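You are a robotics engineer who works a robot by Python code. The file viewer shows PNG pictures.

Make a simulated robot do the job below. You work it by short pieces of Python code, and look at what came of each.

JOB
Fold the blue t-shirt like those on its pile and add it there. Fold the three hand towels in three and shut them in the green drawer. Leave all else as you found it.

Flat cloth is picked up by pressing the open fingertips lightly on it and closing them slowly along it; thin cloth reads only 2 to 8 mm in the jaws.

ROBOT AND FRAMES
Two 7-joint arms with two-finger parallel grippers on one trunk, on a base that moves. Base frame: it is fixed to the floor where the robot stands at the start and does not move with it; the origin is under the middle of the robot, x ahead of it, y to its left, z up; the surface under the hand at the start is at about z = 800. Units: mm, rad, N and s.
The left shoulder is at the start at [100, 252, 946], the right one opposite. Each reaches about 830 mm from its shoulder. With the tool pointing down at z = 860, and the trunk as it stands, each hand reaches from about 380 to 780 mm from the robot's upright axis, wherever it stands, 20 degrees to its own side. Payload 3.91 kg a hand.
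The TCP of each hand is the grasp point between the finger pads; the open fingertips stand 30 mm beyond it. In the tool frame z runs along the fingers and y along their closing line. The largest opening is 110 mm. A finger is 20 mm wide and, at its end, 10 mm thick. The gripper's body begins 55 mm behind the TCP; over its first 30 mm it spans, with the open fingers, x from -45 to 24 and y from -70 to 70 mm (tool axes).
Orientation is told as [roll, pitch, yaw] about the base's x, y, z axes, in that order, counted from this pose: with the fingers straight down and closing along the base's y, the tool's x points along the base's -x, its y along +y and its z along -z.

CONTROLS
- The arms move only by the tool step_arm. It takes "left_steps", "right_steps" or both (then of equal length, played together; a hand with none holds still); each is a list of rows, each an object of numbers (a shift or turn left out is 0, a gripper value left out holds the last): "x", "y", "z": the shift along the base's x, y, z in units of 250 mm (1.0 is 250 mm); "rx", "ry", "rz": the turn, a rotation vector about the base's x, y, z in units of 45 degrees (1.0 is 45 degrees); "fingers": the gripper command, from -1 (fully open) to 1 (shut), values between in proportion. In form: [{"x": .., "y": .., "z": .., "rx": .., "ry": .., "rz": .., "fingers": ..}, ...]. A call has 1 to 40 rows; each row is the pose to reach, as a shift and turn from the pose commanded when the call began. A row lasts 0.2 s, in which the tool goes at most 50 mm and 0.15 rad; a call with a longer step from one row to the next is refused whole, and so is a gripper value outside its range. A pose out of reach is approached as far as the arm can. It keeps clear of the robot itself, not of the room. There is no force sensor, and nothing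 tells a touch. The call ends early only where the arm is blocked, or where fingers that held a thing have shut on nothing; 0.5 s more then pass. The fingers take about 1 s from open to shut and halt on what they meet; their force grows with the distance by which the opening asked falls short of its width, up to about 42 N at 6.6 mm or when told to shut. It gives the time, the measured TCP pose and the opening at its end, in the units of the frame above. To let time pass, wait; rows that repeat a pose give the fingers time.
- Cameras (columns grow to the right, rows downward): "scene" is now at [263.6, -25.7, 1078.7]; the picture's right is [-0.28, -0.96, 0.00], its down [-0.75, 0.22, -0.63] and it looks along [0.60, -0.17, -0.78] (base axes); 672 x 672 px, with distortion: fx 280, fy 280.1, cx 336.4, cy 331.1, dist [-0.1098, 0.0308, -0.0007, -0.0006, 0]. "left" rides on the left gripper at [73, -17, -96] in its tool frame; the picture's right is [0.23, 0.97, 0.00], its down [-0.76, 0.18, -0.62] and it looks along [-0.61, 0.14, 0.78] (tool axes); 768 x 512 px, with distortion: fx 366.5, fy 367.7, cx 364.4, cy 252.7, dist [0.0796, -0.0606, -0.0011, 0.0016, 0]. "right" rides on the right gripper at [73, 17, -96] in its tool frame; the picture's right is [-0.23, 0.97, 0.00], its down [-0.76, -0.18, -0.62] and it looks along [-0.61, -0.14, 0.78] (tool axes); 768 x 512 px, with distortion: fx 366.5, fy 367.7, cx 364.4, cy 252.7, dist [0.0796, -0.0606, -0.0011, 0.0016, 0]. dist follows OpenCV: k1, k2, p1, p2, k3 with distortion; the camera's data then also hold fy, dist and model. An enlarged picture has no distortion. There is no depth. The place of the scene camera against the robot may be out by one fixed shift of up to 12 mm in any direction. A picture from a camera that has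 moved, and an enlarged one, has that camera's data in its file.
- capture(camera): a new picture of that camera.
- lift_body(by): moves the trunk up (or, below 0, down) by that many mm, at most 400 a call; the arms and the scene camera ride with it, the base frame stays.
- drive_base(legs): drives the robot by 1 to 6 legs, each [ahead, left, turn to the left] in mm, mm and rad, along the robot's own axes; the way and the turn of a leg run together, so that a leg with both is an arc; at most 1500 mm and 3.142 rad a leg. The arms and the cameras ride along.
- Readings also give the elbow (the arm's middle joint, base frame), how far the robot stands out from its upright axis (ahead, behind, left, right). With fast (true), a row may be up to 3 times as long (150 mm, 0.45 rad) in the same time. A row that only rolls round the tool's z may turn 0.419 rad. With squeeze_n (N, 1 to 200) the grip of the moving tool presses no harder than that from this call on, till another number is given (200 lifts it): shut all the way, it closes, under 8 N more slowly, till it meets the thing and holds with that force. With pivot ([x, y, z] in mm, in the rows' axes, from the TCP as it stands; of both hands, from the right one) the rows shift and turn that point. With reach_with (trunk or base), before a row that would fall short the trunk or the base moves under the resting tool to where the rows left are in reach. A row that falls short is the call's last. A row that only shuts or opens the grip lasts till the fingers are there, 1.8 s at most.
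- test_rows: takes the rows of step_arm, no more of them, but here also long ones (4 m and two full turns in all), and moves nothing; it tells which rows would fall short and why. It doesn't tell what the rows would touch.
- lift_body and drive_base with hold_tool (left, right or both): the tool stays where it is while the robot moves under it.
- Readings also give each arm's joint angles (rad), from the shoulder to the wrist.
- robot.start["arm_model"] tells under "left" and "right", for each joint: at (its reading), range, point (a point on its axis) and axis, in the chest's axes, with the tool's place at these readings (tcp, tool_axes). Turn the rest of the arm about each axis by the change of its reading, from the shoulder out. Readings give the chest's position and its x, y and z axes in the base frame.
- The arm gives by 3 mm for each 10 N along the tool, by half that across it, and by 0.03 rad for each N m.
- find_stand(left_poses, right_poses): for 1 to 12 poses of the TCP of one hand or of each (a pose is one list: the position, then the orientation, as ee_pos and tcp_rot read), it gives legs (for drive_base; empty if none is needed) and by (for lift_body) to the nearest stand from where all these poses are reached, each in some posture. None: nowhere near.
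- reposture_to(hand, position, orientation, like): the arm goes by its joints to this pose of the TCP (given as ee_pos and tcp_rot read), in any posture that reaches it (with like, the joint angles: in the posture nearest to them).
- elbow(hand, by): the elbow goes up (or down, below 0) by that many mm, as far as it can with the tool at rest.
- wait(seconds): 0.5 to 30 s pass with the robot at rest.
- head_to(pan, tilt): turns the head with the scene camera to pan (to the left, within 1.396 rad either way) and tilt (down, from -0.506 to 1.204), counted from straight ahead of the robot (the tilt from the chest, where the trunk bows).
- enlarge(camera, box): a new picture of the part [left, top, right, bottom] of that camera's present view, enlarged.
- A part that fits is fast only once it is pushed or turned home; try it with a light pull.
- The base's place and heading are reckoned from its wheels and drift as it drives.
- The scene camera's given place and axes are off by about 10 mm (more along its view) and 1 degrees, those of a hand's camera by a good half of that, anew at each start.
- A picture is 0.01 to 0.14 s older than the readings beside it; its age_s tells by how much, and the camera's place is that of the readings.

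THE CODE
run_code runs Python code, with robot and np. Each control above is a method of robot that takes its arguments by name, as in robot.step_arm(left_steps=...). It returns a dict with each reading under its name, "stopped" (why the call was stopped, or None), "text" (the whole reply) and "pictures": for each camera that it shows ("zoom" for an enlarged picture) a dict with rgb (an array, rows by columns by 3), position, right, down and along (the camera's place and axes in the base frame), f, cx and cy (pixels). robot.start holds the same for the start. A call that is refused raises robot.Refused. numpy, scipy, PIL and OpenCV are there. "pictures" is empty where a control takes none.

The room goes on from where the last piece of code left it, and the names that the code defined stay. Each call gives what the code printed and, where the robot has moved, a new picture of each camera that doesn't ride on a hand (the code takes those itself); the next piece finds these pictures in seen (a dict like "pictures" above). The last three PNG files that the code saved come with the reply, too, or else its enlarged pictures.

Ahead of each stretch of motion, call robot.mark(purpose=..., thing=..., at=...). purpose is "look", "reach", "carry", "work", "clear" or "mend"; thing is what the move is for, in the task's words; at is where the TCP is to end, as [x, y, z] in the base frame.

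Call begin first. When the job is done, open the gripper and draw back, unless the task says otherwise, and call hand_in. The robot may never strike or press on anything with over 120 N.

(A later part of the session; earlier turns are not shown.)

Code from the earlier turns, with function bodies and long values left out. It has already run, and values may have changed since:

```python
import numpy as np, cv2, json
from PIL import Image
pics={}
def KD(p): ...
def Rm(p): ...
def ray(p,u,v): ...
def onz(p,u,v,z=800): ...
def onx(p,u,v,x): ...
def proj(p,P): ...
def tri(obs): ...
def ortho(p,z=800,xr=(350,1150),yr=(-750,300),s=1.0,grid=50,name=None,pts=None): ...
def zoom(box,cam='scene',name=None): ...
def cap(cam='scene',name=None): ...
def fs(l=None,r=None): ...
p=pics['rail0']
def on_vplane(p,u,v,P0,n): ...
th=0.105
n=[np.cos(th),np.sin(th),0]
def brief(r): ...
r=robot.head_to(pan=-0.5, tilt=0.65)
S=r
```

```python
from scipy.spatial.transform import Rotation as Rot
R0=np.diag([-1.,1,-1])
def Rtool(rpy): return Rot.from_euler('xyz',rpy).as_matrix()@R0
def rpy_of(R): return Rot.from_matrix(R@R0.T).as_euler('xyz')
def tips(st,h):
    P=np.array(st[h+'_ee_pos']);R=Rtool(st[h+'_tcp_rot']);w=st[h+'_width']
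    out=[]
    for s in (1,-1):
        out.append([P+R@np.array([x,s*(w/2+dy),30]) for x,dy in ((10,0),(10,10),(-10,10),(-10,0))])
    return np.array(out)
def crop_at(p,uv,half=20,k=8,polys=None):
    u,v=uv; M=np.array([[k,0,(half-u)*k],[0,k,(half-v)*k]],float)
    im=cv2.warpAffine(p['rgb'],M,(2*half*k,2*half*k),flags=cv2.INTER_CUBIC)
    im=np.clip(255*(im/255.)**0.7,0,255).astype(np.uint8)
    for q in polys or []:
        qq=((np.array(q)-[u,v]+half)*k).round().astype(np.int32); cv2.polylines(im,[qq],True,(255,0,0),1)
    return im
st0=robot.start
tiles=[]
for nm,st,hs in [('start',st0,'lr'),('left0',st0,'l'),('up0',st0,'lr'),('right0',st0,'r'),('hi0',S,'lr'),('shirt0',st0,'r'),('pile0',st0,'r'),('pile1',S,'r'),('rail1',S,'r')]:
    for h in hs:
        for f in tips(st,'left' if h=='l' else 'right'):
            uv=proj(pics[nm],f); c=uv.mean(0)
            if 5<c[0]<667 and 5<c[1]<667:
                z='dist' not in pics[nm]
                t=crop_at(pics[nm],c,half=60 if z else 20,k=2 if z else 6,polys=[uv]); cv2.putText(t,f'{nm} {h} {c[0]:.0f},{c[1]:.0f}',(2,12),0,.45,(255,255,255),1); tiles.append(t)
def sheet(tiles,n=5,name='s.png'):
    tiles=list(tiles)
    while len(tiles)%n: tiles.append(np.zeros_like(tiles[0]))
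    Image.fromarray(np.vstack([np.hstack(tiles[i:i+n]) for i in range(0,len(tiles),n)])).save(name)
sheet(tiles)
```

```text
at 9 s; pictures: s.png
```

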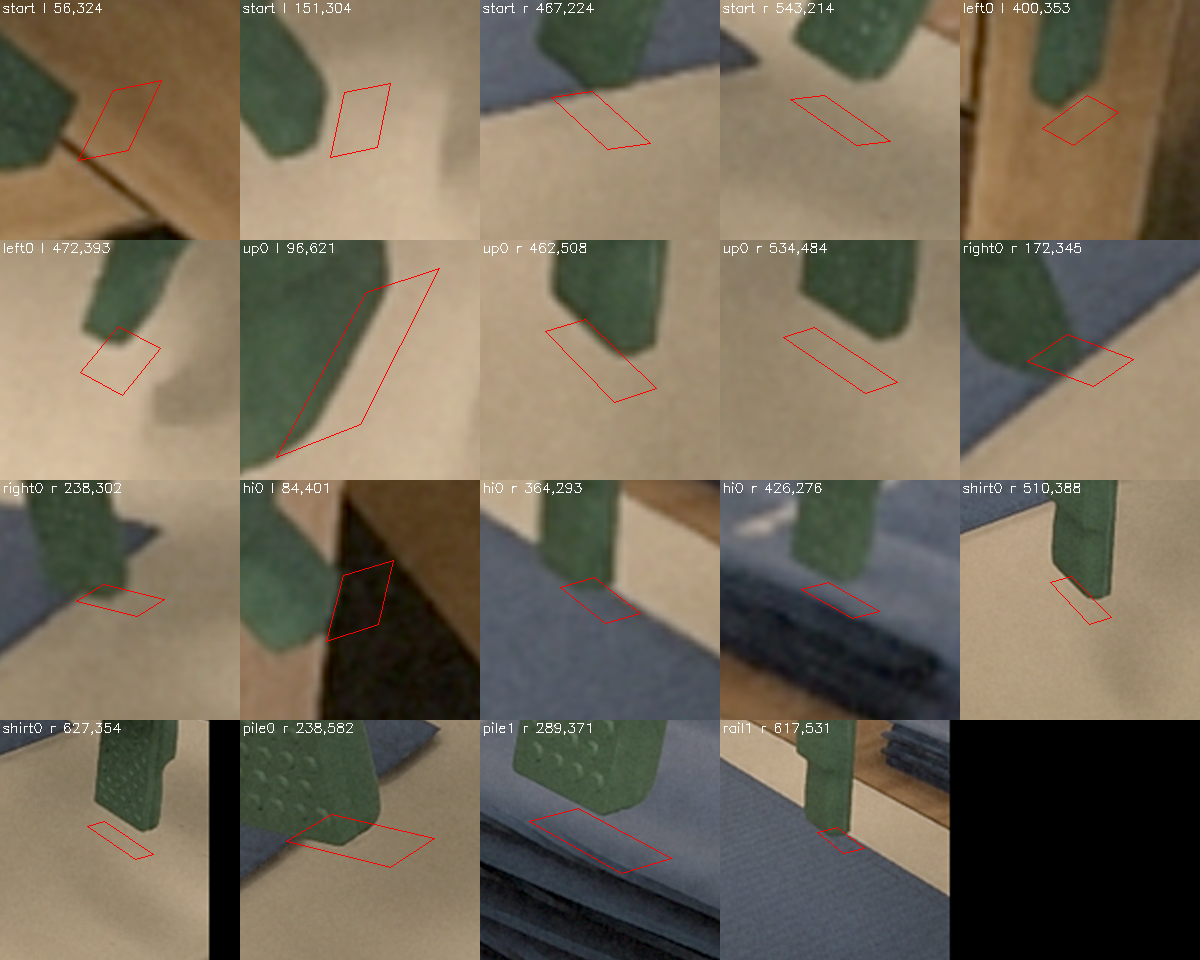

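```python
feat={'FL':[461,196,800],'FR':[557,-712,800],'BL':[1210,262,800],'BR':[1314,-607,800],'hemN':[700,-607,800],'hemF':[1182,-545,800],
'slvLo':[610,-203,800],'pit':[652,-180,800],'colN':[789,129,800],'colF':[937,142,800],'slvFLo':[1190,-138,800]}
tiles=[];idx=[]
for nm in ['start','left0','up0','right0','hi0']:
    for f,P in feat.items():
        c=proj(pics[nm],P)[0]
        if 8<c[0]<664 and 8<c[1]<664:
            c=c.round(); t=crop_at(pics[nm],c,half=15,k=6)
            for g in range(0,181,30):
                cv2.line(t,(g,0),(g,4),(255,255,0),1);cv2.line(t,(0,g),(4,g),(255,255,0),1)
            cv2.putText(t,f'{len(idx)} {nm} {f}',(6,16),0,.45,(255,255,255),1); tiles.append(t); idx.append((nm,f,c))
sheet(tiles,n=7)
print(len(idx))
```

```text
42
at 9 s; pictures: s.png
```

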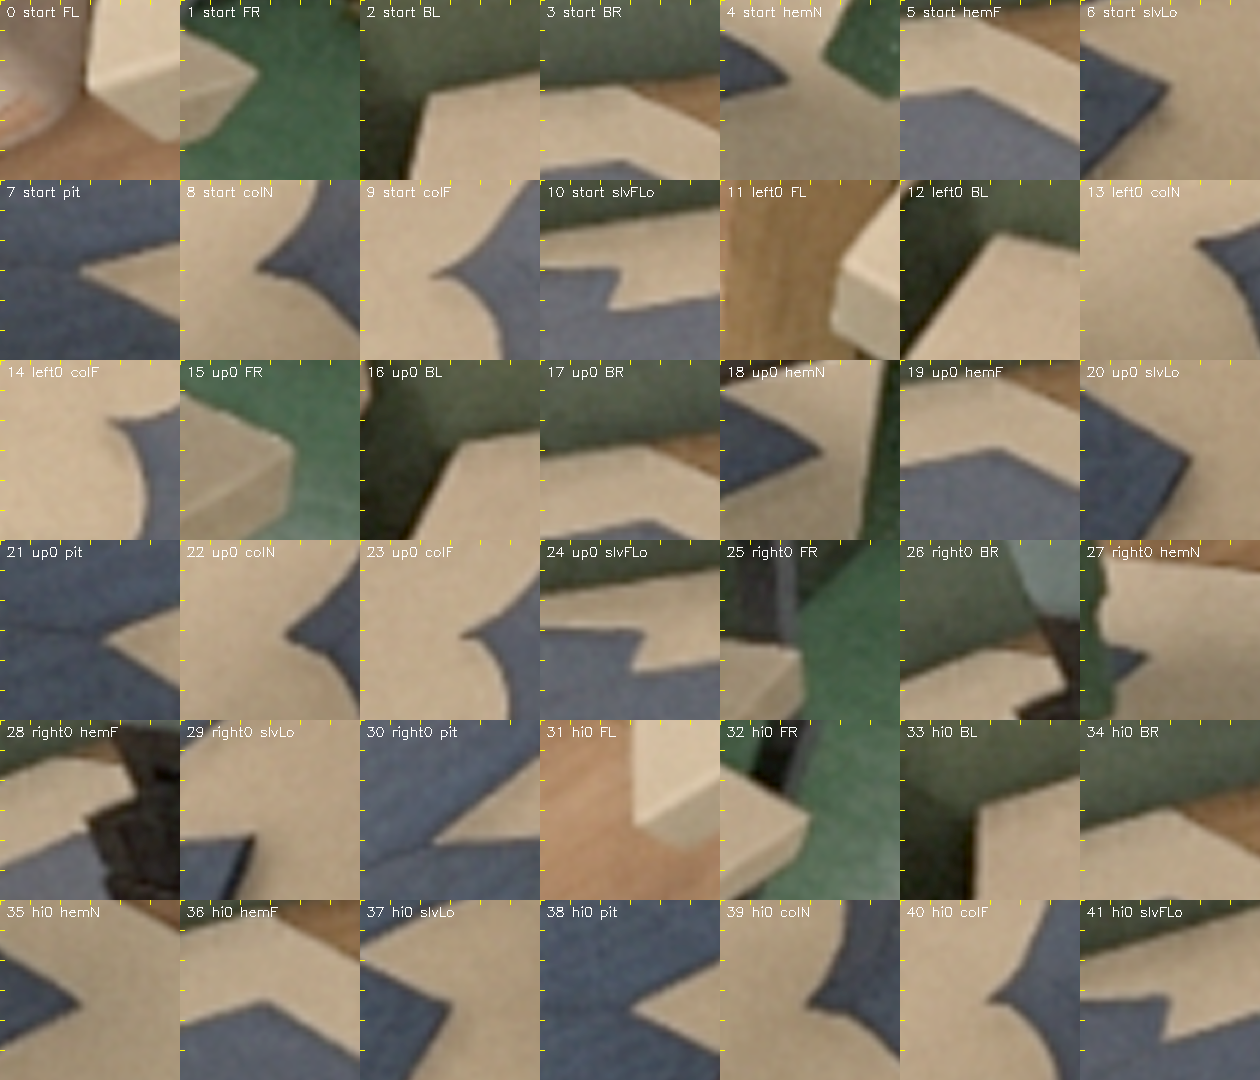

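```python
from scipy.optimize import least_squares
pk={0:(87,89),1:(261,72),2:(428,94),3:(623,85),4:(792,78),5:(973,88),6:(1171,85),7:(78,271),8:(254,268),9:(428,275),10:(623,268),11:(839,269),12:(996,232),13:(1193,243),
14:(105,421),15:(296,444),16:(457,441),17:(645,444),18:(825,452),19:(1002,448),20:(1193,457),21:(100,641),22:(282,635),23:(458,636),24:(647,630),25:(803,652),26:(982,647),27:(1151,657),
29:(256,834),30:(430,844),31:(634,824),32:(812,818),33:(977,806),34:(1168,808),35:(83,1005),36:(266,1001),37:(453,1004),38:(630,1010),39:(804,1005),40:(984,1000),41:(1172,995)}
OBS=[]
for i,(a,b) in pk.items():
    nm,f,c=idx[i]; OBS.append((nm,f,c+(np.array([a-(i%7)*180,b-(i//7)*180])-90)/6))
sh=[('start',st0,'left',0,(-13.8,2.4)),('start',st0,'left',1,(-9.7,.3)),('start',st0,'right',0,(-2.7,-9.5)),('start',st0,'right',1,(0,-10.3)),
('left0',st0,'left',0,(-2.5,-6.1)),('left0',st0,'left',1,(0,-7.7)),('up0',st0,'left',1,(-7.8,1.2)),('up0',st0,'right',0,(.7,-7.3)),('up0',st0,'right',1,(2.2,-8.3)),
('right0',st0,'right',0,(-9.5,-2)),('right0',st0,'right',1,(-5.8,-3)),('hi0',S,'left',1,(-8.5,2)),('hi0',S,'right',0,(-4,-5)),('hi0',S,'right',1,(-2.2,-6.2))]
FOBS=[]
for nm,st,h,i,d in sh:
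    P=tips(st,h)[i].mean(0); FOBS.append((nm,h,P,proj(pics[nm],P)[0]+d))
def corr(p,c):
    q=dict(p); R=Rm(p); R2=Rot.from_rotvec(c[:3]).as_matrix()@R
    q['right'],q['down'],q['along']=R2; q['position']=np.array(p['position'])+R.T@c[3:6]+c[6:9]; return q
names=list(feat)
def unpack(x):
    c=x[:9]; zt=x[9]; ho={'left':x[10:13],'right':x[13:16]}; dz=x[16]
    P={n:np.array([x[17+2*i],x[18+2*i],zt+(0 if n in('FL','FR','BL','BR') else 3)]) for i,n in enumerate(names)}
    return c,zt,ho,dz,P
def res(x):
    c,zt,ho,dz,P=unpack(x); cp={n:corr(pics[n],c) for n in ['start','left0','up0','right0','hi0']}
    r=[(proj(cp[nm],P[f])[0]-uv)/0.5 for nm,f,uv in OBS]
    r+=[(proj(cp[nm],Pp+ho[h]+[0,0,dz])[0]-uv)/1.0 for nm,h,Pp,uv in FOBS]
    r+=[c[:3]/0.015,c[3:6]/8,c[6:9]/6,ho['left']/2.5,ho['right']/2.5,[dz/2],[(zt-800)/10]]
    return np.concatenate(r)
x0=np.concatenate([np.zeros(9),[800],np.zeros(7),np.array([feat[n][:2] for n in names],float).ravel()])
so=least_squares(res,x0,x_scale=np.r_[[.01]*3,[5]*(len(x0)-3)])
CC,zt,ho,dz,PF=unpack(so.x); sd=np.sqrt(np.diag(np.linalg.inv(so.jac.T@so.jac)))
np.set_printoptions(precision=3,suppress=True,linewidth=160)
print('cam',CC,'\nsd',sd[:10],'zt',zt,ho,dz,'rms',np.sqrt(np.mean(so.fun**2)))
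for n in names: print(n,PF[n].round(1))
for a,b in [('FL','FR'),('BL','BR'),('FL','BL'),('FR','BR'),('hemN','hemF')]:
    d=PF[b]-PF[a]; print(a,b,np.linalg.norm(d).round(1),np.arctan2(d[1],d[0]).round(4))
```

```text
cam [ -0.012   0.001  -0.016   2.207  -0.243   0.283  -0.247  -4.027 -11.664] 
sd [0.001 0.001 0.001 0.728 0.707 0.541 2.065 1.925 2.571 2.616] zt 796.8755754721999 {'left': array([0.313, 0.176, 0.054]), 'right': array([-0.27 ,  0.523,  2.167])} 1.420990395646341 rms 0.5369115462905283
FL [464.4 187.6 796.9]
FR [ 551.4 -704.2  796.9]
BL [1250.2  266.   796.9]
BR [1336.8 -628.9  796.9]
hemN [ 687.9 -593.7  799.9]
hemF [1177.2 -549.4  799.9]
slvLo [ 603.3 -206.1  799.9]
pit [ 644.3 -181.   799.9]
colN [790.6 121.9 799.9]
colF [942.3 136.4 799.9]
slvFLo [1197.7 -149.8  799.9]
FL FR 896.1 -1.4735
BL BR 899.1 -1.4743
FL BL 789.7 0.0994
FR BR 789.0 0.0956
hemN hemF 491.3 0.0904
at 9 s; pictures: none, as the robot has not moved
```

```python
ZT=797.
C={k:corr(v,CC) for k,v in pics.items()}
TH=0.097; O=PF['FL'][:2].copy()
def T2B(w,v,z=None):
    c,s=np.cos(TH),np.sin(TH); p=O+np.array([c*w-s*v,s*w+c*v]); return p if z is None else np.array([p[0],p[1],z])
def B2T(P):
    P=np.array(P,float); c,s=np.cos(TH),np.sin(TH); d=P[:2]-O; o=[c*d[0]+s*d[1],-s*d[0]+c*d[1]]; return np.array(o+list(P[2:]))
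def orthoT(p,z=None,wr=(-50,850),vr=(-950,50),s=1.0,grid=50,name=None,pts=None,gamma=0.75):
    z=ZT+2 if z is None else z
    H=int((wr[1]-wr[0])*s);W=int((vr[1]-vr[0])*s)
    X=wr[1]-(np.arange(H)+.5)/s; Y=vr[1]-(np.arange(W)+.5)/s
    XX,YY=np.meshgrid(X,Y,indexing='ij'); c,sn=np.cos(TH),np.sin(TH)
    P=np.stack([O[0]+c*XX.ravel()-sn*YY.ravel(),O[1]+sn*XX.ravel()+c*YY.ravel(),np.full(XX.size,z)],1)
    uv=proj(p,P).reshape(H,W,2).astype(np.float32)
    im=cv2.remap(p['rgb'],uv[...,0],uv[...,1],cv2.INTER_CUBIC); im=(255*(im/255.)**gamma).astype(np.uint8)
    if grid:
        ov=im.copy()
        for x in range(int(np.ceil(wr[0]/grid))*grid,int(wr[1]),grid):
            r=int((wr[1]-x)*s); cv2.line(ov,(0,r),(W,r),(255,255,0) if x%100==0 else (220,220,220),1)
        for y in range(int(np.ceil(vr[0]/grid))*grid,int(vr[1]),grid):
            c=int((vr[1]-y)*s); cv2.line(ov,(c,0),(c,H),(255,255,0) if y%100==0 else (220,220,220),1)
        im=cv2.addWeighted(ov,.25,im,.75,0)
        for x in range(int(np.ceil(wr[0]/100))*100,int(wr[1]),100): cv2.putText(im,str(x),(2,int((wr[1]-x)*s)-2),0,.4,(255,255,255),1)
        for y in range(int(np.ceil(vr[0]/100))*100,int(vr[1]),100): cv2.putText(im,str(y),(int((vr[1]-y)*s)+2,12),0,.4,(255,255,255),1)
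    for q in (pts if pts is not None else []): cv2.circle(im,(int((vr[1]-q[1])*s),int((wr[1]-q[0])*s)),4,(255,0,0),1)
    if name: Image.fromarray(im).save(name)
    return im
def tT(nm,obs):
    X,r=tri([(C[k],u,v) for k,u,v in obs]); print(nm,B2T(X).round(),np.round(r,1)); return X
tT('pile top FR',[('pile0',522,216),('pile1',618,323)])
tT('pile top FL',[('pile0',345,320),('pile1',386,425)])
tT('white BR',[('rail0',305,410),('rail1',287,385)])
tT('white BL',[('rail0',121,426),('rail1',78,425)])
tT('white TR',[('rail0',303,249),('rail1',219,146)])
tT('orange BL',[('rail0',339,415),('rail1',330,382)])
tT('orange BR',[('rail0',473,413),('rail1',481,363)])
tT('orange TL',[('rail0',335,253),('rail1',268,149)])
tT('orange TR',[('rail0',477,265),('rail1',464,161)])
tT('teal BL',[('rail0',498,407),('rail1',510,354)])
tT('teal TL',[('rail0',503,269),('rail1',497,163)])
tT('teal TR',[('rail0',613,280),('rail1',632,172)])
tT('plate',[('start',504,411),('hi0',453,473),('right0',346,441)])
for uv in [(453,473),(528,575),(473,484),(487,457)]: print('floor',B2T(onz(C['hi0'],*uv,z=10)).round())
for uv in [(367,432),(380,452)]: print('floor',B2T(onz(C['right0'],*uv,z=10)).round())
pics['shirt1']=zoom([130,200,440,510]); C['shirt1']=corr(pics['shirt1'],CC)
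orthoT(C['shirt1'],name='o1.png',s=1.1)
orthoT(C['pile1'],z=845,wr=(50,650),vr=(-1350,-800),s=1.4,name='o2.png')
pics['dr1']=zoom([120,370,400,650],name='z.png'); C['dr1']=corr(pics['dr1'],CC)
```

```text
pile top FR [  210. -1237.   846.] [0.4 0.4]
pile top FL [ 211. -985.  842.] [0.3 0.3]
white BR [ 485. -300. 1129.] [1. 1.]
white BL [ 499.  -76. 1115.] [3.5 3.5]
white TR [ 531. -316. 1362.] [0.4 0.4]
orange BL [ 521. -357. 1118.] [0.3 0.3]
orange BR [ 526. -594. 1113.] [0.3 0.3]
orange TL [ 538. -365. 1363.] [0.3 0.3]
orange TR [ 519. -599. 1361.] [0.2 0.2]
teal BL [ 523. -645. 1122.] [2.3 2.3]
teal TL [ 529. -655. 1362.] [0.7 0.7]
teal TR [ 522. -896. 1360.] [0.9 0.9]
plate [ -71. -987.   12.] [0.2 4.1 4.1]
floor [ -74. -991.   10.]
floor [-486. -899.   10.]
floor [ -163. -1022.    10.]
floor [ -125. -1190.    10.]
floor [ -145. -1060.    10.]
floor [-223. -976.   10.]
at 9 s; pictures: o1.png, o2.png, z.png
```

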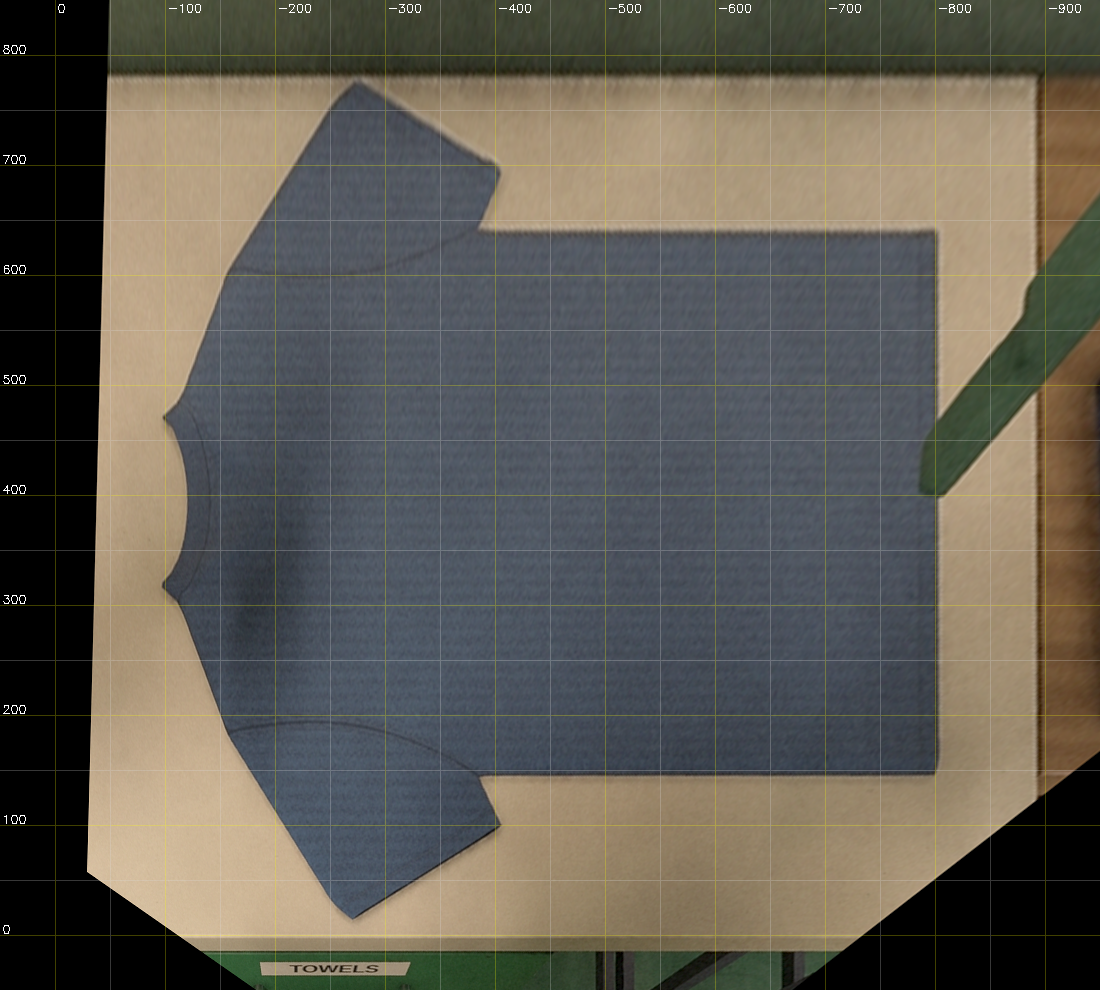

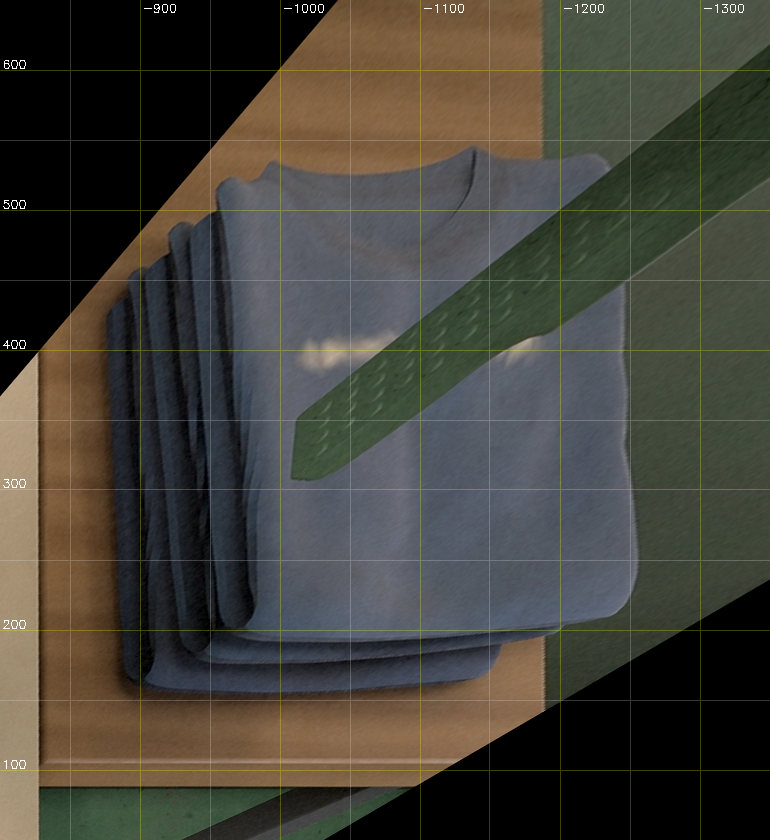

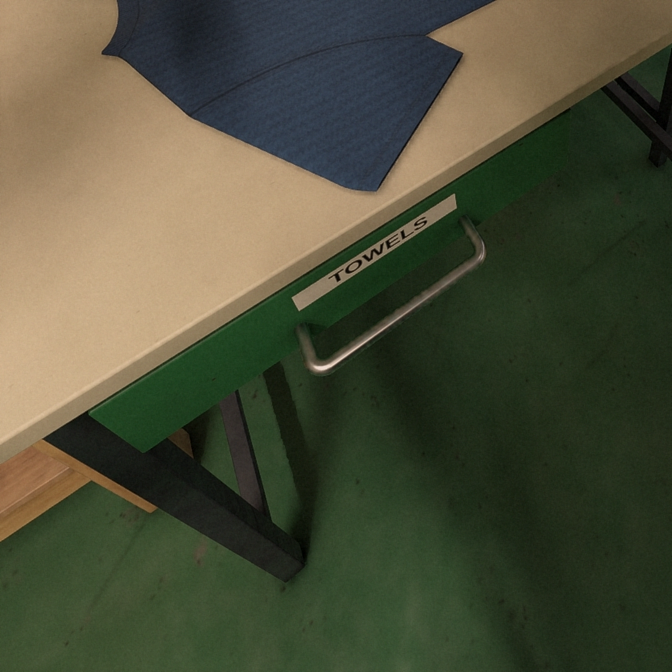

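```python
pics['mach1']=zoom([440,250,672,482],name='z.png'); C['mach1']=corr(pics['mach1'],CC)
AM=robot.start['arm_model']
def rodr(a,t):
    K=np.array([[0,-a[2],a[1]],[a[2],0,-a[0]],[-a[1],a[0],0]]); return np.eye(3)+np.sin(t)*K+(1-np.cos(t))*K@K
MOD={h:dict(at=np.array(AM[h]['at']),rng=np.array(AM[h]['range']),pt=np.array(AM[h]['point']),ax=np.array([np.array(a)/np.linalg.norm(a) for a in AM[h]['axis']]),tcp=np.array(AM[h]['tcp']),R=np.array(AM[h]['tool_axes']).T) for h in AM}
def fk(h,q):
    m=MOD[h];R=np.eye(3);t=np.zeros(3);pts=[];axs=[]
    for i in range(7):
        pts.append(R@m['pt'][i]+t);axs.append(R@m['ax'][i])
        Ri=rodr(m['ax'][i],q[i]-m['at'][i]); t=t+R@(m['pt'][i]-Ri@m['pt'][i]); R=R@Ri
    return R@m['tcp']+t,R@m['R'],np.array(pts),np.array(axs)
def chest_of(st): return np.array(st['chest position']),np.array(st['chest axes']).T
for h in ('left','right'):
    p,R,pts,_=fk(h,S[h+'_joint angles']); c,Rc=chest_of(S)
    print(h,c+Rc@p,S[h+'_ee_pos'],rpy_of(Rc@R),'elbow',c+Rc@pts[3],S[h+'_elbow'],'sh',c+Rc@pts[1],'wr',c+Rc@pts[5])
print(B2T([0,0]))
# chest's front edge seen from the head: how far ahead can the body be at table height?
for nm,uvs in (('hi0',[(562,543),(520,590),(460,655)]),('start',[(450,600),(380,632),(300,668)])):
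    for uv in uvs: print(nm,[onz(C[nm],*uv,z=z).round().tolist() for z in (800,690)])
```

```text
left [ 560.384  195.194 1043.395] [560.1, 195.1, 1043.4] [-0.007  0.002  0.001] elbow [ 366.957  399.45  1104.804] [367.0, 398.9, 1104.9] sh [  67.42   252.1   1119.836] wr [ 560.83   196.619 1233.447]
right [ 507.009 -316.321 1119.294] [507.1, -316.2, 1119.4] [0.005 0.005 0.002] elbow [ 292.888 -492.43  1174.063] [292.9, -491.9, 1174.0] sh [  67.42  -251.9   1119.836] wr [ 508.107 -317.251 1309.304]
[-480.377 -141.762]
hi0 [[155.0, -399.0, 800.0], [141.0, -477.0, 690.0]]
hi0 [[156.0, -296.0, 800.0], [142.0, -351.0, 690.0]]
hi0 [[158.0, -183.0, 800.0], [145.0, -212.0, 690.0]]
start [[208.0, -98.0, 800.0], [185.0, -126.0, 690.0]]
start [[208.0, -44.0, 800.0], [185.0, -49.0, 690.0]]
start [[208.0, 12.0, 800.0], [185.0, 31.0, 690.0]]
at 9 s; pictures: z.png
```

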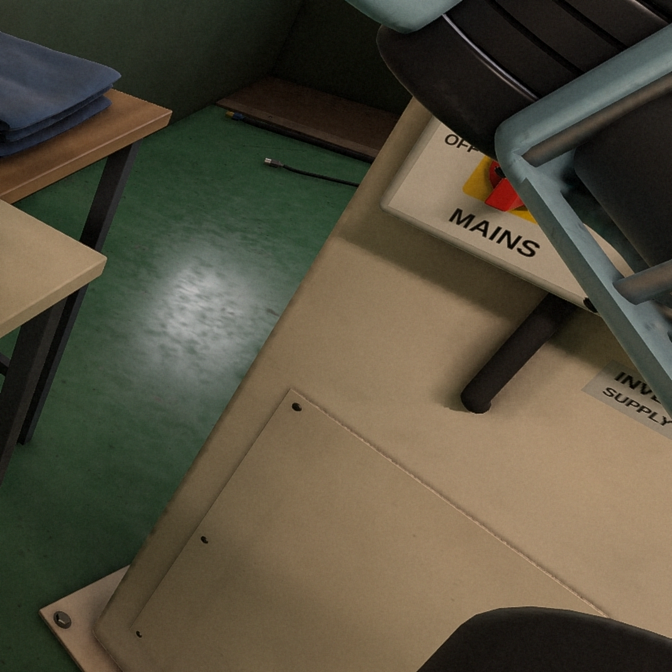

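```python
C['mach0']=corr(pics['mach0'],CC)
X=tT('screw',[('mach1',296,406),('right0',389,315.5)]); print(X)
def vert(obs):
    A=[];b=[]
    for k,u,v in obs:
        d=ray(C[k],u,v); n=np.array([-d[1],d[0]]); n/=np.linalg.norm(n); A.append(n); b.append(n@C[k]['position'][:2])
    return np.linalg.lstsq(np.array(A),np.array(b),rcond=None)[0]
for nm,obs in dict(panel=[('mach0',86,160),('mach0',70,340),('mach1',388,205),('mach1',438,122)],column=[('right0',377,240),('mach0',58,100),('mach1',330,235),('mach1',200,445)]).items():
    X=vert(obs); print(nm,X,B2T(X))
# direction of the face from the panel's horizontal top edge
d1=ray(C['mach0'],82,142);d2=ray(C['mach0'],510,58); n=np.cross(d1,d2); dirf=np.cross(n,[0,0,1]); dirf/=np.linalg.norm(dirf); print(dirf)
nf=np.array([-dirf[1],dirf[0],0]); Xp=np.r_[vert([('mach0',86,160),('mach0',70,340),('mach1',388,205),('mach1',438,122)]),0]
for k,uv in [('mach0',(82,142)),('mach0',(510,58)),('mach1',(385,207)),('mach0',(262,552)),('mach0',(118,387)),('mach1',(505,195))]:
    X=on_vplane(C[k],*uv,Xp,nf); print(X.round(),B2T(X).round())
```

```text
screw [-196. -996.  673.] [2.3 2.3]
[ 365.662 -822.44   672.798]
panel [ 375.532 -748.975] [-179.147 -923.586]
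column [ 406.96  -779.788] [-150.85  -957.297]
[-0.995  0.098  0.   ]
[ 379. -749. 1256.] [-176. -924. 1256.]
[ 143. -726. 1256.] [-408. -878. 1256.]
[ 376. -749.  950.] [-179. -924.  950.]
[ 205. -732. 1009.] [-348. -890. 1009.]
[ 334. -745. 1118.] [-220. -915. 1118.]
[ 319. -743.  995.] [-235. -913.  995.]
at 9 s; pictures: none, as the robot has not moved
```

```python
def chest_local(lift):
    bow=0.675-0.182*lift/180; hz=781.2+148.4*lift/180
    Rc=Rot.from_euler('y',bow).as_matrix(); return np.array([-57.2,0,hz])+Rc@np.array([0,0,226.6]),Rc
def chestT(stance,lift):
    c,Rc=chest_local(lift); Rz=Rot.from_euler('z',stance[2]).as_matrix()
    return np.array([stance[0],stance[1],0])+Rz@c,Rz@Rc
def ik(h,P,R,q0,ch,it=60,bias=None):
    c,Rc=ch; Pl=Rc.T@(np.array(P,float)-c); Rl=Rc.T@R; q=np.array(q0,float); rng=MOD[h]['rng']
    for k in range(it):
        p,Rr,pts,ax=fk(h,q); e=np.r_[(Pl-p)/300,Rot.from_matrix(Rl@Rr.T).as_rotvec()]
        if np.linalg.norm(e)<1e-4: break
        J=np.vstack([np.cross(ax,p-pts).T/300,ax.T]); n=np.linalg.norm(e)
        if n>0.3: e*=0.3/n
        free=np.ones(7,bool)
        for _ in range(3):
            Jf=J*free; dq=Jf.T@np.linalg.solve(Jf@Jf.T+1e-3*np.eye(6),e)
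            bad=free&(((q+dq>rng[:,1]-0.02)&(dq>0))|((q+dq<rng[:,0]+0.02)&(dq<0)))
            if not bad.any(): break
            free&=~bad
        q=np.clip(q+dq,rng[:,0]+0.01,rng[:,1]-0.01)
    p,Rr,pts,ax=fk(h,q); err=np.linalg.norm(Pl-p)+200*np.linalg.norm(Rot.from_matrix(Rl@Rr.T).as_rotvec())
    return q,err,c+pts@Rc.T
# panel box (table frame): front-left corner, face direction, conservative
PC=np.array([-172.,-930.]); PD=np.array([-0.981,0.194]); PN=np.array([0.194,0.981])
def dbox(X,lo,hi): return np.linalg.norm(np.maximum(0,np.maximum(lo-X,X-hi)),axis=-1)
def mach_clear(pts):
    seg=np.vstack([np.linspace(pts[1],pts[3],8),np.linspace(pts[3],pts[5],8)]); rad=np.r_[np.linspace(85,72,8),np.linspace(72,60,8)]
    X=np.stack([(seg[:,:2]-PC)@PD,(seg[:,:2]-PC)@PN,seg[:,2]],1)
    d=np.minimum.reduce([dbox(X,np.array([0,-100,940]),np.array([250,0,1270])),dbox(X,np.array([25,-100,960]),np.array([215,30,1190])),dbox(X,np.array([-25,-600,0]),np.array([520,-60,2500]))])
    return (d-rad).min()
def RT(pitch=0,yaw=0,roll=0):
    # tool attitude in table axes; pitch>0: fingers point away (+w) ; roll>0: fingers point left (+v)
    return Rot.from_euler('xyz',[roll,-pitch,yaw]).as_matrix()@R0
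def sols(h,P,R,stance,lift=180,n=40,seed=0):
    rs=np.random.RandomState(seed); ch=chestT(stance,lift); out=[]
    for i in range(n):
        q0=np.array([rs.uniform(0.5,2.9),rs.uniform(-0.2,1.5),rs.uniform(-2.5,0.3),1.5,rs.uniform(0,2.8),-1.3,rs.uniform(-1,2)])
        q,e,pts=ik(h,P,R,q0,ch)
        if e<1 and q[5]<0.3: out.append((q,pts))
    out.sort(key=lambda o:o[1][3][2]); return out
for stance in [(-260,-330,0),(-300,-300,0)]:
    print('stance',stance)
    for P,R in [((168,-755,827),RT(0)),((338,-735,840),RT(-0.7))]:
        ss=sols('right',P,R,stance)
        for q,pts in ss[::max(1,len(ss)//6)]+ss[-1:]: print(P,q.round(2),pts[3].round(),round(mach_clear(pts)))
```

```text
stance (-260, -330, 0)
(168, -755, 827) [ 0.73  0.87 -0.09  1.94  0.97 -1.96  0.36] [-113. -834.  916.] 37
(168, -755, 827) [ 0.82  1.1  -0.35  1.94  1.16 -1.74  0.49] [-114. -874.  978.] 8
(168, -755, 827) [ 1.25  1.31 -0.94  1.94  1.33 -1.48  0.58] [-104. -897. 1051.] 4
(168, -755, 827) [ 1.48  1.34 -1.22  1.94  1.37 -1.41  0.59] [-100. -899. 1071.] 7
(168, -755, 827) [ 1.62  1.35 -1.37  1.94  1.39 -1.38  0.6 ] [ -97. -900. 1080.] 9
(168, -755, 827) [ 2.08  1.34 -1.91  1.94  1.46 -1.27  0.62] [ -88. -899. 1112.] 18
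(168, -755, 827) [ 2.19  1.33 -2.04  1.94  1.47 -1.24  0.62] [ -85. -898. 1120.] 20
(168, -755, 827) [ 2.48  1.27 -2.4   1.94  1.54 -1.13  0.63] [ -75. -893. 1148.] 32
stance (-300, -300, 0)
(168, -755, 827) [ 0.86  0.82 -0.11  1.73  0.89 -1.96  0.21] [-121. -793.  917.] 59
(168, -755, 827) [ 0.97  1.05 -0.42  1.73  1.13 -1.75  0.35] [-127. -835.  976.] 16
(168, -755, 827) [ 1.41  1.25 -1.07  1.73  1.36 -1.48  0.44] [-120. -859. 1052.] 7
(168, -755, 827) [ 1.52  1.26 -1.21  1.73  1.39 -1.44  0.45] [-118. -861. 1063.] 8
(168, -755, 827) [ 1.74  1.28 -1.48  1.73  1.44 -1.37  0.46] [-114. -862. 1083.] 12
(168, -755, 827) [ 2.12  1.26 -1.95  1.73  1.53 -1.25  0.47] [-104. -861. 1116.] 21
(168, -755, 827) [ 2.2   1.25 -2.05  1.73  1.56 -1.22  0.47] [-102. -860. 1123.] 24
(168, -755, 827) [ 2.41  1.2  -2.33  1.73  1.63 -1.12  0.47] [ -93. -854. 1148.] 34
at 9 s; pictures: none, as the robot has not moved
```

```python
def worst_clear(P,R,stance,lift=180):
    # worst clearance over the whole elbow circle's outer half
    c,Rc=chestT(stance,lift); sh=c+Rc@np.array([20,-252,0]); wr=np.array(P)-190*R[:,2]; d=np.linalg.norm(wr-sh)
    if d>632: return None
    a=(334**2-308.7**2+d*d)/(2*d); r=np.sqrt(334**2-a*a); u=(wr-sh)/d; e1=np.cross(u,[0,0,1]); e1/=np.linalg.norm(e1); e2=np.cross(e1,u)
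    best=1e9
    for t in np.linspace(-1.0,0.7,9):
        el=sh+a*u+r*(np.cos(t)*e1+np.sin(t)*e2); pts=np.zeros((7,3));pts[1]=sh;pts[3]=el;pts[5]=wr; best=min(best,mach_clear(pts))
    return best
def reach(h,P,R,stance,lift=180):
    c,Rc=chestT(stance,lift); sh=c+Rc@np.array([20,252 if h=='left' else -252,0]); return np.linalg.norm(np.array(P)-190*R[:,2]-sh)
RP=[((168,-745,827),RT(0)),((338,-735,840),RT(-0.6)),((80,-640,830),RT(0)),((418,-745,827),RT(0)),((245,-735,840),RT(0.5))]
LP=[((58,-285,827),RT(0.0)),((446,-285,840),RT(-0.4)),((80,-200,830),RT(0)),((532,-285,827),RT(0.35)),((135,-285,840),RT(0.5))]
rows=[]
for w in (-320,-280,-240,-200):
  for v in (-200,-240,-280,-320):
    for hd in (-0.3,-0.15,0,0.15):
        st=(w,v,hd); cl=[worst_clear(P,R,st) for P,R in RP]; lr=[reach('left',P,R,st) for P,R in LP]; rr=[reach('right',P,R,st) for P,R in RP]
        if None in cl or max(lr)>640: continue
        rows.append((min(cl),st,np.round(cl),np.round(lr),np.round(rr)))
rows.sort(key=lambda r:-r[0])
for r_ in rows[:14]: print(*r_[1:])
```

```text
at 9 s; pictures: none, as the robot has not moved
```

```python
for st in [(-260,-280,0),(-220,-280,0),(-200,-280,0),(-200,-320,0),(-200,-260,-0.15),(-180,-300,0),(-220,-300,0.15)]:
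    cl=[worst_clear(P,R,st) for P,R in RP]; lr=[reach('left',P,R,st) for P,R in LP]; rr=[reach('right',P,R,st) for P,R in RP]
    print(st,[None if c is None else round(c) for c in cl],np.round(lr),np.round(rr))
```

```text
(-260, -280, 0) [12, None, -8, None, 4] [373. 764. 337. 717. 367.] [431. 680. 309. 655. 417.]
(-220, -280, 0) [10, None, -8, 239, 2] [348. 727. 306. 680. 343.] [398. 643. 275. 617. 384.]
(-200, -280, 0) [10, 258, -8, 233, 2] [336. 709. 291. 662. 331.] [382. 624. 258. 599. 369.]
(-200, -320, 0) [6, 224, 3, 205, -1] [306. 695. 269. 647. 302.] [362. 613. 244. 586. 348.]
(-200, -260, -0.15) [15, None, -5, None, 8] [322. 678. 270. 632. 319.] [420. 664. 296. 639. 406.]
(-180, -300, 0) [9, 238, -3, 217, 0] [309. 683. 265. 636. 306.] [356. 600. 234. 574. 342.]
(-220, -300, 0.15) [9, 248, -8, 226, 1] [363. 759. 330. 711. 357.] [365. 607. 242. 581. 352.]
at 9 s; pictures: none, as the robot has not moved
```

```python
def leg_to(st,w,v,hd):
    x,y,h=st['robot x, y, heading']; p=T2B(w,v); H=hd+TH; d=p-np.array([x,y]); dth=H-h
    c,s=np.cos(h),np.sin(h); loc=np.array([c*d[0]+s*d[1],-s*d[0]+c*d[1]])
    if abs(dth)>1e-4:
        V=np.array([[np.sin(dth),-(1-np.cos(dth))],[1-np.cos(dth),np.sin(dth)]])/dth; loc=np.linalg.solve(V,loc)
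    return [float(loc[0]),float(loc[1]),float(dth)]
def stanceT(st):
    x,y,h=st['robot x, y, heading']; p=B2T([x,y]); return (p[0],p[1],h-TH)
def capc(name=None): return corr(cap('scene',name),CC)
def zoomc(box,name=None): return corr(zoom(box,'scene',name),CC)
lg=leg_to(S,-225,-250,-0.12); print(lg)
robot.mark(purpose='reach', thing='blue t-shirt', at=T2B(70,-275,827).tolist())
S=robot.drive_base(legs=[lg]); brief(S); print(stanceT(S))
S=robot.head_to(pan=-0.55, tilt=0.95)
C['st1']=capc()
orthoT(C['st1'],name='o1.png',wr=(-100,850),vr=(-1300,50),s=0.9)
```

```text
[266.6184382370097, -76.40567580111299, -0.018999999999999993]
t 11.5 stopped None
left [833.3, 105.1, 1043.1] [-0.007, 0.003, -0.016] w 110.0 elbow [643.1, 311.8, 1104.8] q [1.965, 0.536, -1.066, 1.501, 1.45, -2.011, 0.918]
right [772.8, -405.6, 1119.3] [0.005, 0.004, -0.014] w 110.0 elbow [555.0, -577.9, 1174.0] q [2.262, 0.89, -1.274, 1.625, 1.742, -2.011, 0.792]
base [268.8, -83.3, -0.014] out [610.0, 300.0, 480.0, 570.0] chest [320.0, -82.3, 1129.1] [0.4736, -0.0073, 0.8807] travel [-384.0, 130.0] head [-0.499, 0.649]
(np.float64(-220.90753985004378), np.float64(-250.70290089010047), -0.111)
at 13 s; pictures: scene, o1.png
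```

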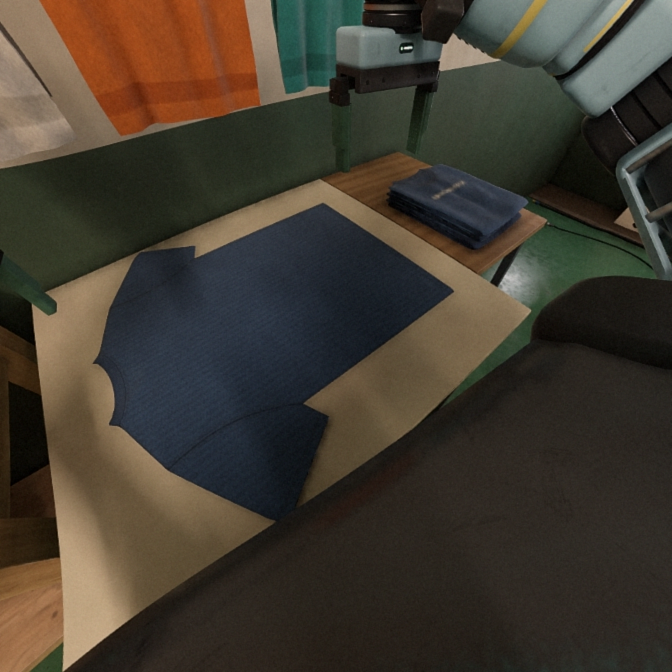

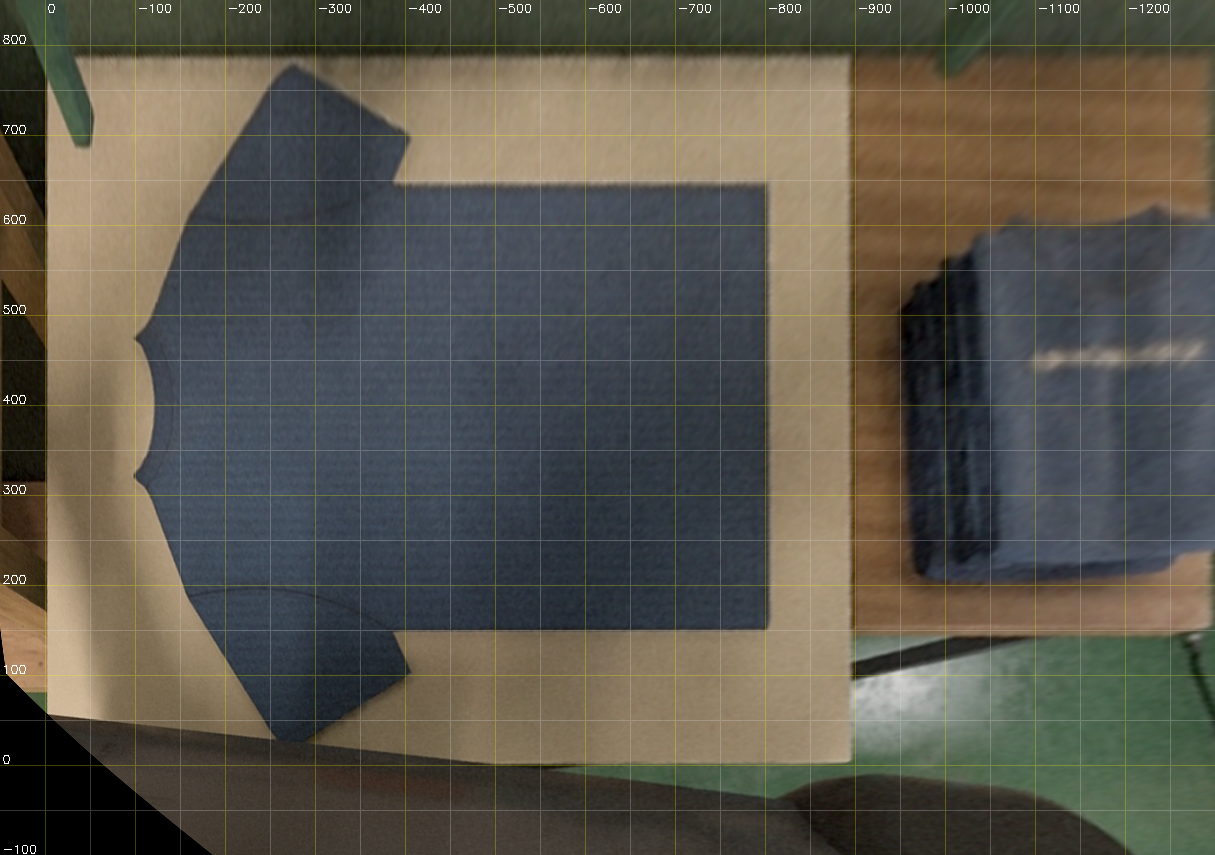

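```python
C['m2']=zoomc([560,130,672,242],'z.png')
C['pile2']=zoomc([375,125,545,295],'z2.png')
print(C['st1']['position'])
from scipy.spatial.transform import Slerp
from scipy.interpolate import CubicSpline, PchipInterpolator
RZT=Rot.from_euler('z',TH).as_matrix()
CMD={}
def sync(st,hands=('left','right')):
    for h in hands:
        g=CMD[h][2] if h in CMD else st[h+'_width']
        CMD[h]=(B2T(st[h+'_ee_pos']),RZT.T@Rtool(st[h+'_tcp_rot']),g)
sync(S)
def curve(h,wps):
    # wps: list of (P,R,opening) in table axes; None keeps the last. Returns dense samples and key indices
    K=[CMD[h]]
    for w in wps:
        w=list(w)+[None]*(3-len(w)); K.append(tuple(K[-1][i] if w[i] is None else (np.array(w[i],float) if i<2 else w[i]) for i in range(3)))
    return K
def plan(left=None,right=None,speed=42,rspeed=0.13,gspeed=22,hold=0,ease=True,nmin=1):
    Ks={h:curve(h,w) for h,w in (('left',left),('right',right)) if w is not None}
    m=len(next(iter(Ks.values()))); assert all(len(k)==m for k in Ks.values())
    seg=np.array([max(max(np.linalg.norm(K[i+1][0]-K[i][0])/speed,Rot.from_matrix(K[i+1][1]@K[i][1].T).magnitude()/rspeed,abs(K[i+1][2]-K[i][2])/gspeed,0.05) for K in Ks.values()) for i in range(m-1)])
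    t=np.r_[0,np.cumsum(seg)]; T=t[-1]
    n=max(nmin,int(np.ceil(T+(1.5 if ease and T>2 else 0))))
    while True:
        wt=np.ones(n)
        if ease and n>=4: wt[0]=wt[-1]=0.4; wt[1]=wt[-2]=0.8
        s=np.cumsum(wt)/wt.sum()*T; s[-1]=T; out={}; ok=True
        for h,K in Ks.items():
            P=PchipInterpolator(t,np.array([k[0] for k in K]))(s); R=Slerp(t,Rot.from_matrix([k[1] for k in K]))(s).as_matrix(); g=np.interp(s,t,[k[2] for k in K])
            PP=np.vstack([K[0][0],P]); RR=[K[0][1]]+list(R)
            if np.linalg.norm(np.diff(PP,axis=0),axis=1).max()>min(49,speed*1.3) or max(Rot.from_matrix(RR[i+1]@RR[i].T).magnitude() for i in range(n))>0.147: ok=False
            out[h]=list(zip(P,R,g)); out[h]+= [out[h][-1]]*hold
        if ok: return out
        n+=1
def rows_of(h,path):
    P0,Rr0,_=CMD[h]; rows=[]
    for P,R,g in path:
        d=RZT@(P-P0)/250; rv=RZT@Rot.from_matrix(R@Rr0.T).as_rotvec()/(np.pi/4)
        rows.append(dict(x=float(d[0]),y=float(d[1]),z=float(d[2]),rx=float(rv[0]),ry=float(rv[1]),rz=float(rv[2]),fingers=float(np.clip(1-g/55,-1,1))))
    return rows
def chestTst(st):
    c,Rc=chest_of(st); return B2T(c),RZT.T@Rc
def check(pl,st=None,verbose=True):
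    st=st or S; ch=chestTst(st)
    for h,path in pl.items():
        q=np.array(st[h+'_joint angles']); cl=1e9; em=0; zmin=1e9
        for P,R,g in path:
            q,e,pts=ik(h,P,R,q,ch); em=max(em,e); cl=min(cl,mach_clear(pts)); zmin=min(zmin,pts[3][2])
        print(h,len(path),'rows; ik err',round(em,1),'machine clear',round(cl),'elbow end',pts[3].round(),'min z',round(zmin),'q',q.round(2))
    if max(len(p) for p in pl.values())<=40:
        print(robot.test_rows(**{h+'_steps':rows_of(h,p) for h,p in pl.items()})['text'])
def show(r):
    print('t',r.get('time_s'),'stopped',r.get('stopped'))
    ch=chestTst(r)
    for h in ('left','right'):
        P=B2T(r[h+'_ee_pos']); R=RZT.T@Rtool(r[h+'_tcp_rot']); pts=ch[0]+fk(h,r[h+'_joint angles'])[2]@ch[1].T
        print(h,P.round(1),'err',(P-CMD[h][0]).round(1),'rerr',round(Rot.from_matrix(R@CMD[h][1].T).magnitude(),3),'w',r[h+'_width'],'elbow',B2T(r[h+'_elbow']).round(),'q',np.round(r[h+'_joint angles'],2), 'clr %d'%mach_clear(pts) if h=='right' else '')
    print('stance',np.round(stanceT(r),3),'chest z',r['chest position'][2])
def run(pl,quiet=False,**kw):
    global S
    n=max(len(p) for p in pl.values())
    for a in range(0,n,40):
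        part={h:p[a:a+40] for h,p in pl.items()}
        S=robot.step_arm(**{h+'_steps':rows_of(h,p) for h,p in part.items()},**kw)
        for h,p in part.items(): CMD[h]=p[-1]
        if S['stopped']:
            print(S['text']); sync(S,part.keys()); break
    if not quiet: show(S)
    return S
def mark(purpose,thing,P): robot.mark(purpose=purpose,thing=thing,at=[float(a) for a in T2B(*P)])
pl=plan(left=[((130,-250,915),RT(0),70),((72,-278,848),RT(0),56)],right=[((185,-730,930),RT(0),70),((168,-752,848),RT(0),56)])
check(pl)
```

```text
[ 464.577 -136.684 1248.048]
left 11 rows; ik err 0.0 machine clear 611 elbow end [173.   5. 968.] min z 968 q [ 1.58  0.22 -1.46  2.2   1.18 -1.84  2.01]
right 11 rows; ik err 0.0 machine clear 18 elbow end [-124. -835. 1095.] min z 1095 q [ 1.78  1.37 -1.49  1.85  1.46 -1.4   0.38]
every row is in reach
at 13 s; pictures: scene, z.png, z2.png
```

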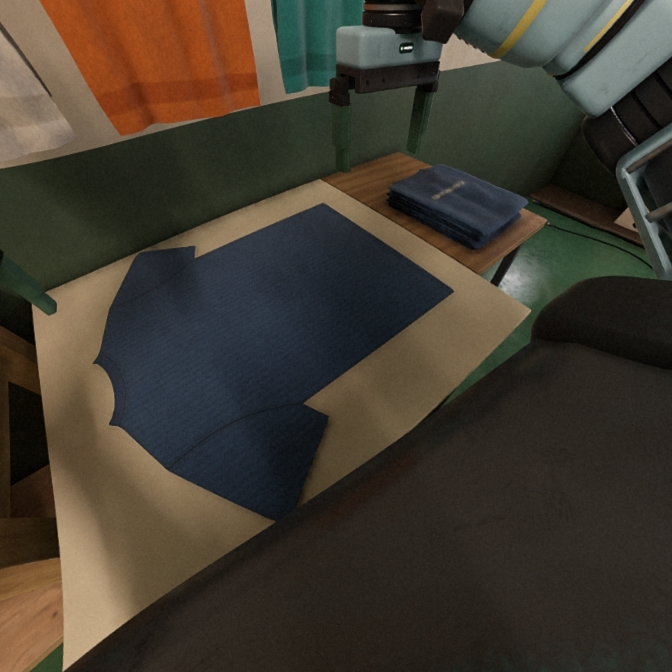

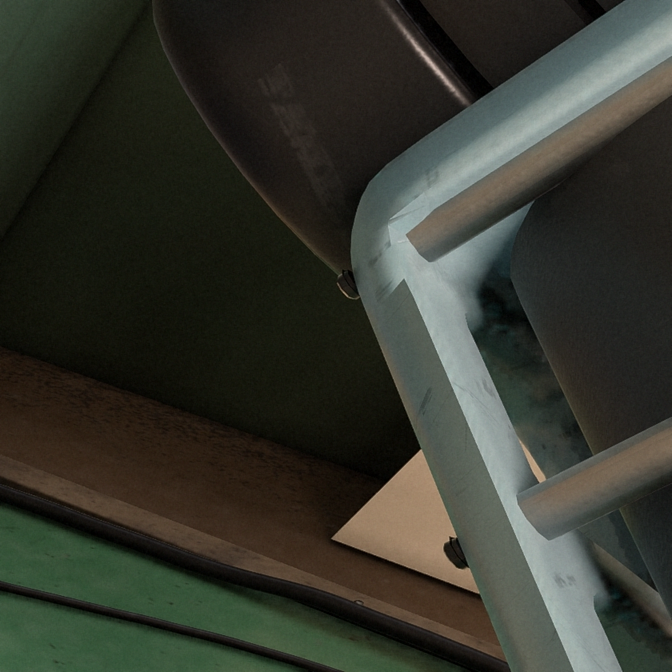

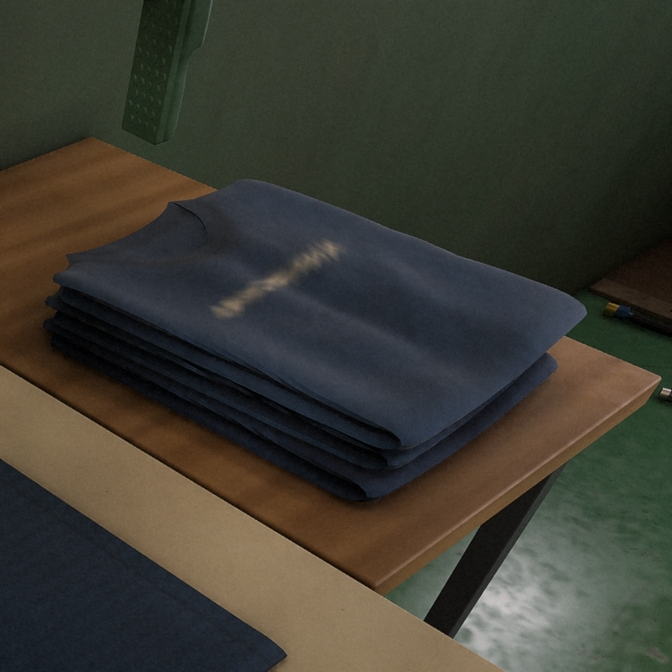

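```python
tT('corner?',[('m2',332,538),('mach1',383,207)])
print(B2T(onz(C['m2'],332,538,z=0)),B2T(onz(C['m2'],332,538,z=950)))
tT('collarL',[('pile2',67,255),('pile1',49,264)])
tT('collarR',[('pile2',171,202),('pile1',173,220)])
tT('FR',[('pile2',586,310),('pile1',618,323)])
tT('sideFR',[('pile2',661,377),('pile0',633,270)])
orthoT(C['pile2'],z=845,wr=(100,620),vr=(-1350,-850),s=1.4,name='o2.png');
```

```text
corner? [  -18. -1818.   596.] [73.1 73.1]
[   85.13  -3495.348     0.   ] [   -3.435 -1080.438   950.   ]
collarL [  564. -1022.   829.] [0.7 0.7]
collarR [  577. -1176.   828.] [0.1 0.1]
FR [  222. -1263.   836.] [0.8 0.8]
sideFR [  157. -1320.   787.] [0.5 0.5]
at 13 s; pictures: o2.png
```

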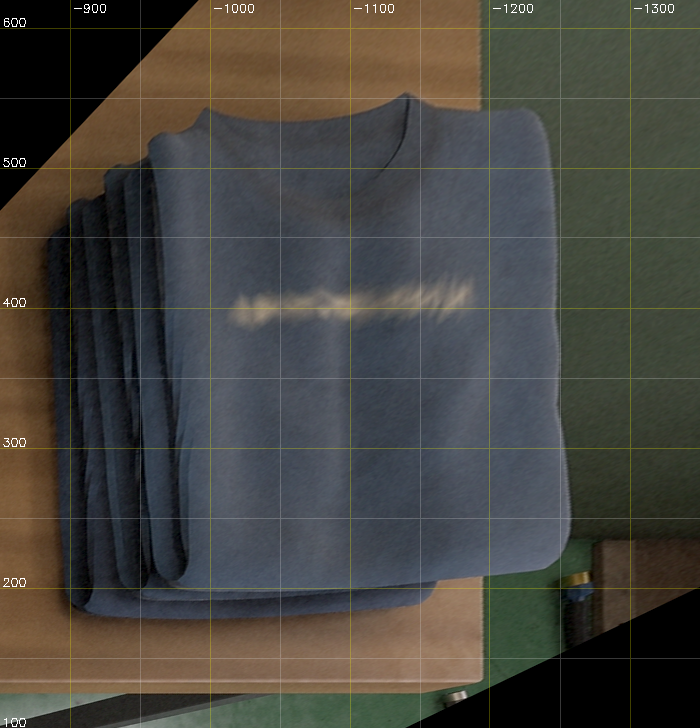

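```python
pl=plan(left=[((150,-235,945),RT(0),75),((76,-276,880),RT(0),56)],right=[((225,-690,990),RT(0),75),((205,-735,880),RT(0),56)])
check(pl)
mark('reach','blue t-shirt',(72,-278,827))
run(pl)
HL=cap('left','l.png'); HR=cap('right','r.png')
```

```text
left 11 rows; ik err 0.0 machine clear 615 elbow end [182.   2. 986.] min z 986 q [ 1.63  0.21 -1.4   2.22  1.27 -1.88  2.03]
right 11 rows; ik err 0.0 machine clear 51 elbow end [ -88. -827. 1095.] min z 1095 q [ 1.85  1.26 -1.45  1.78  1.49 -1.5   0.4 ]
every row is in reach
t 15.3 stopped None
left [  76.2 -276.1  879.5] err [ 0.2 -0.1 -0.5] rerr 0.005 w 56.0 elbow [ 205.    4. 1061.] q [ 1.89  0.23 -1.6   2.22  1.4  -1.62  2.1 ] 
right [ 204.9 -735.3  880.2] err [-0.1 -0.3  0.2] rerr 0.005 w 55.9 elbow [ -87. -827. 1104.] q [ 1.95  1.26 -1.58  1.77  1.52 -1.47  0.4 ] clr 51
stance [-220.619 -250.831   -0.111] chest z 1128.3
at 15 s; pictures: scene, l.png, r.png
```

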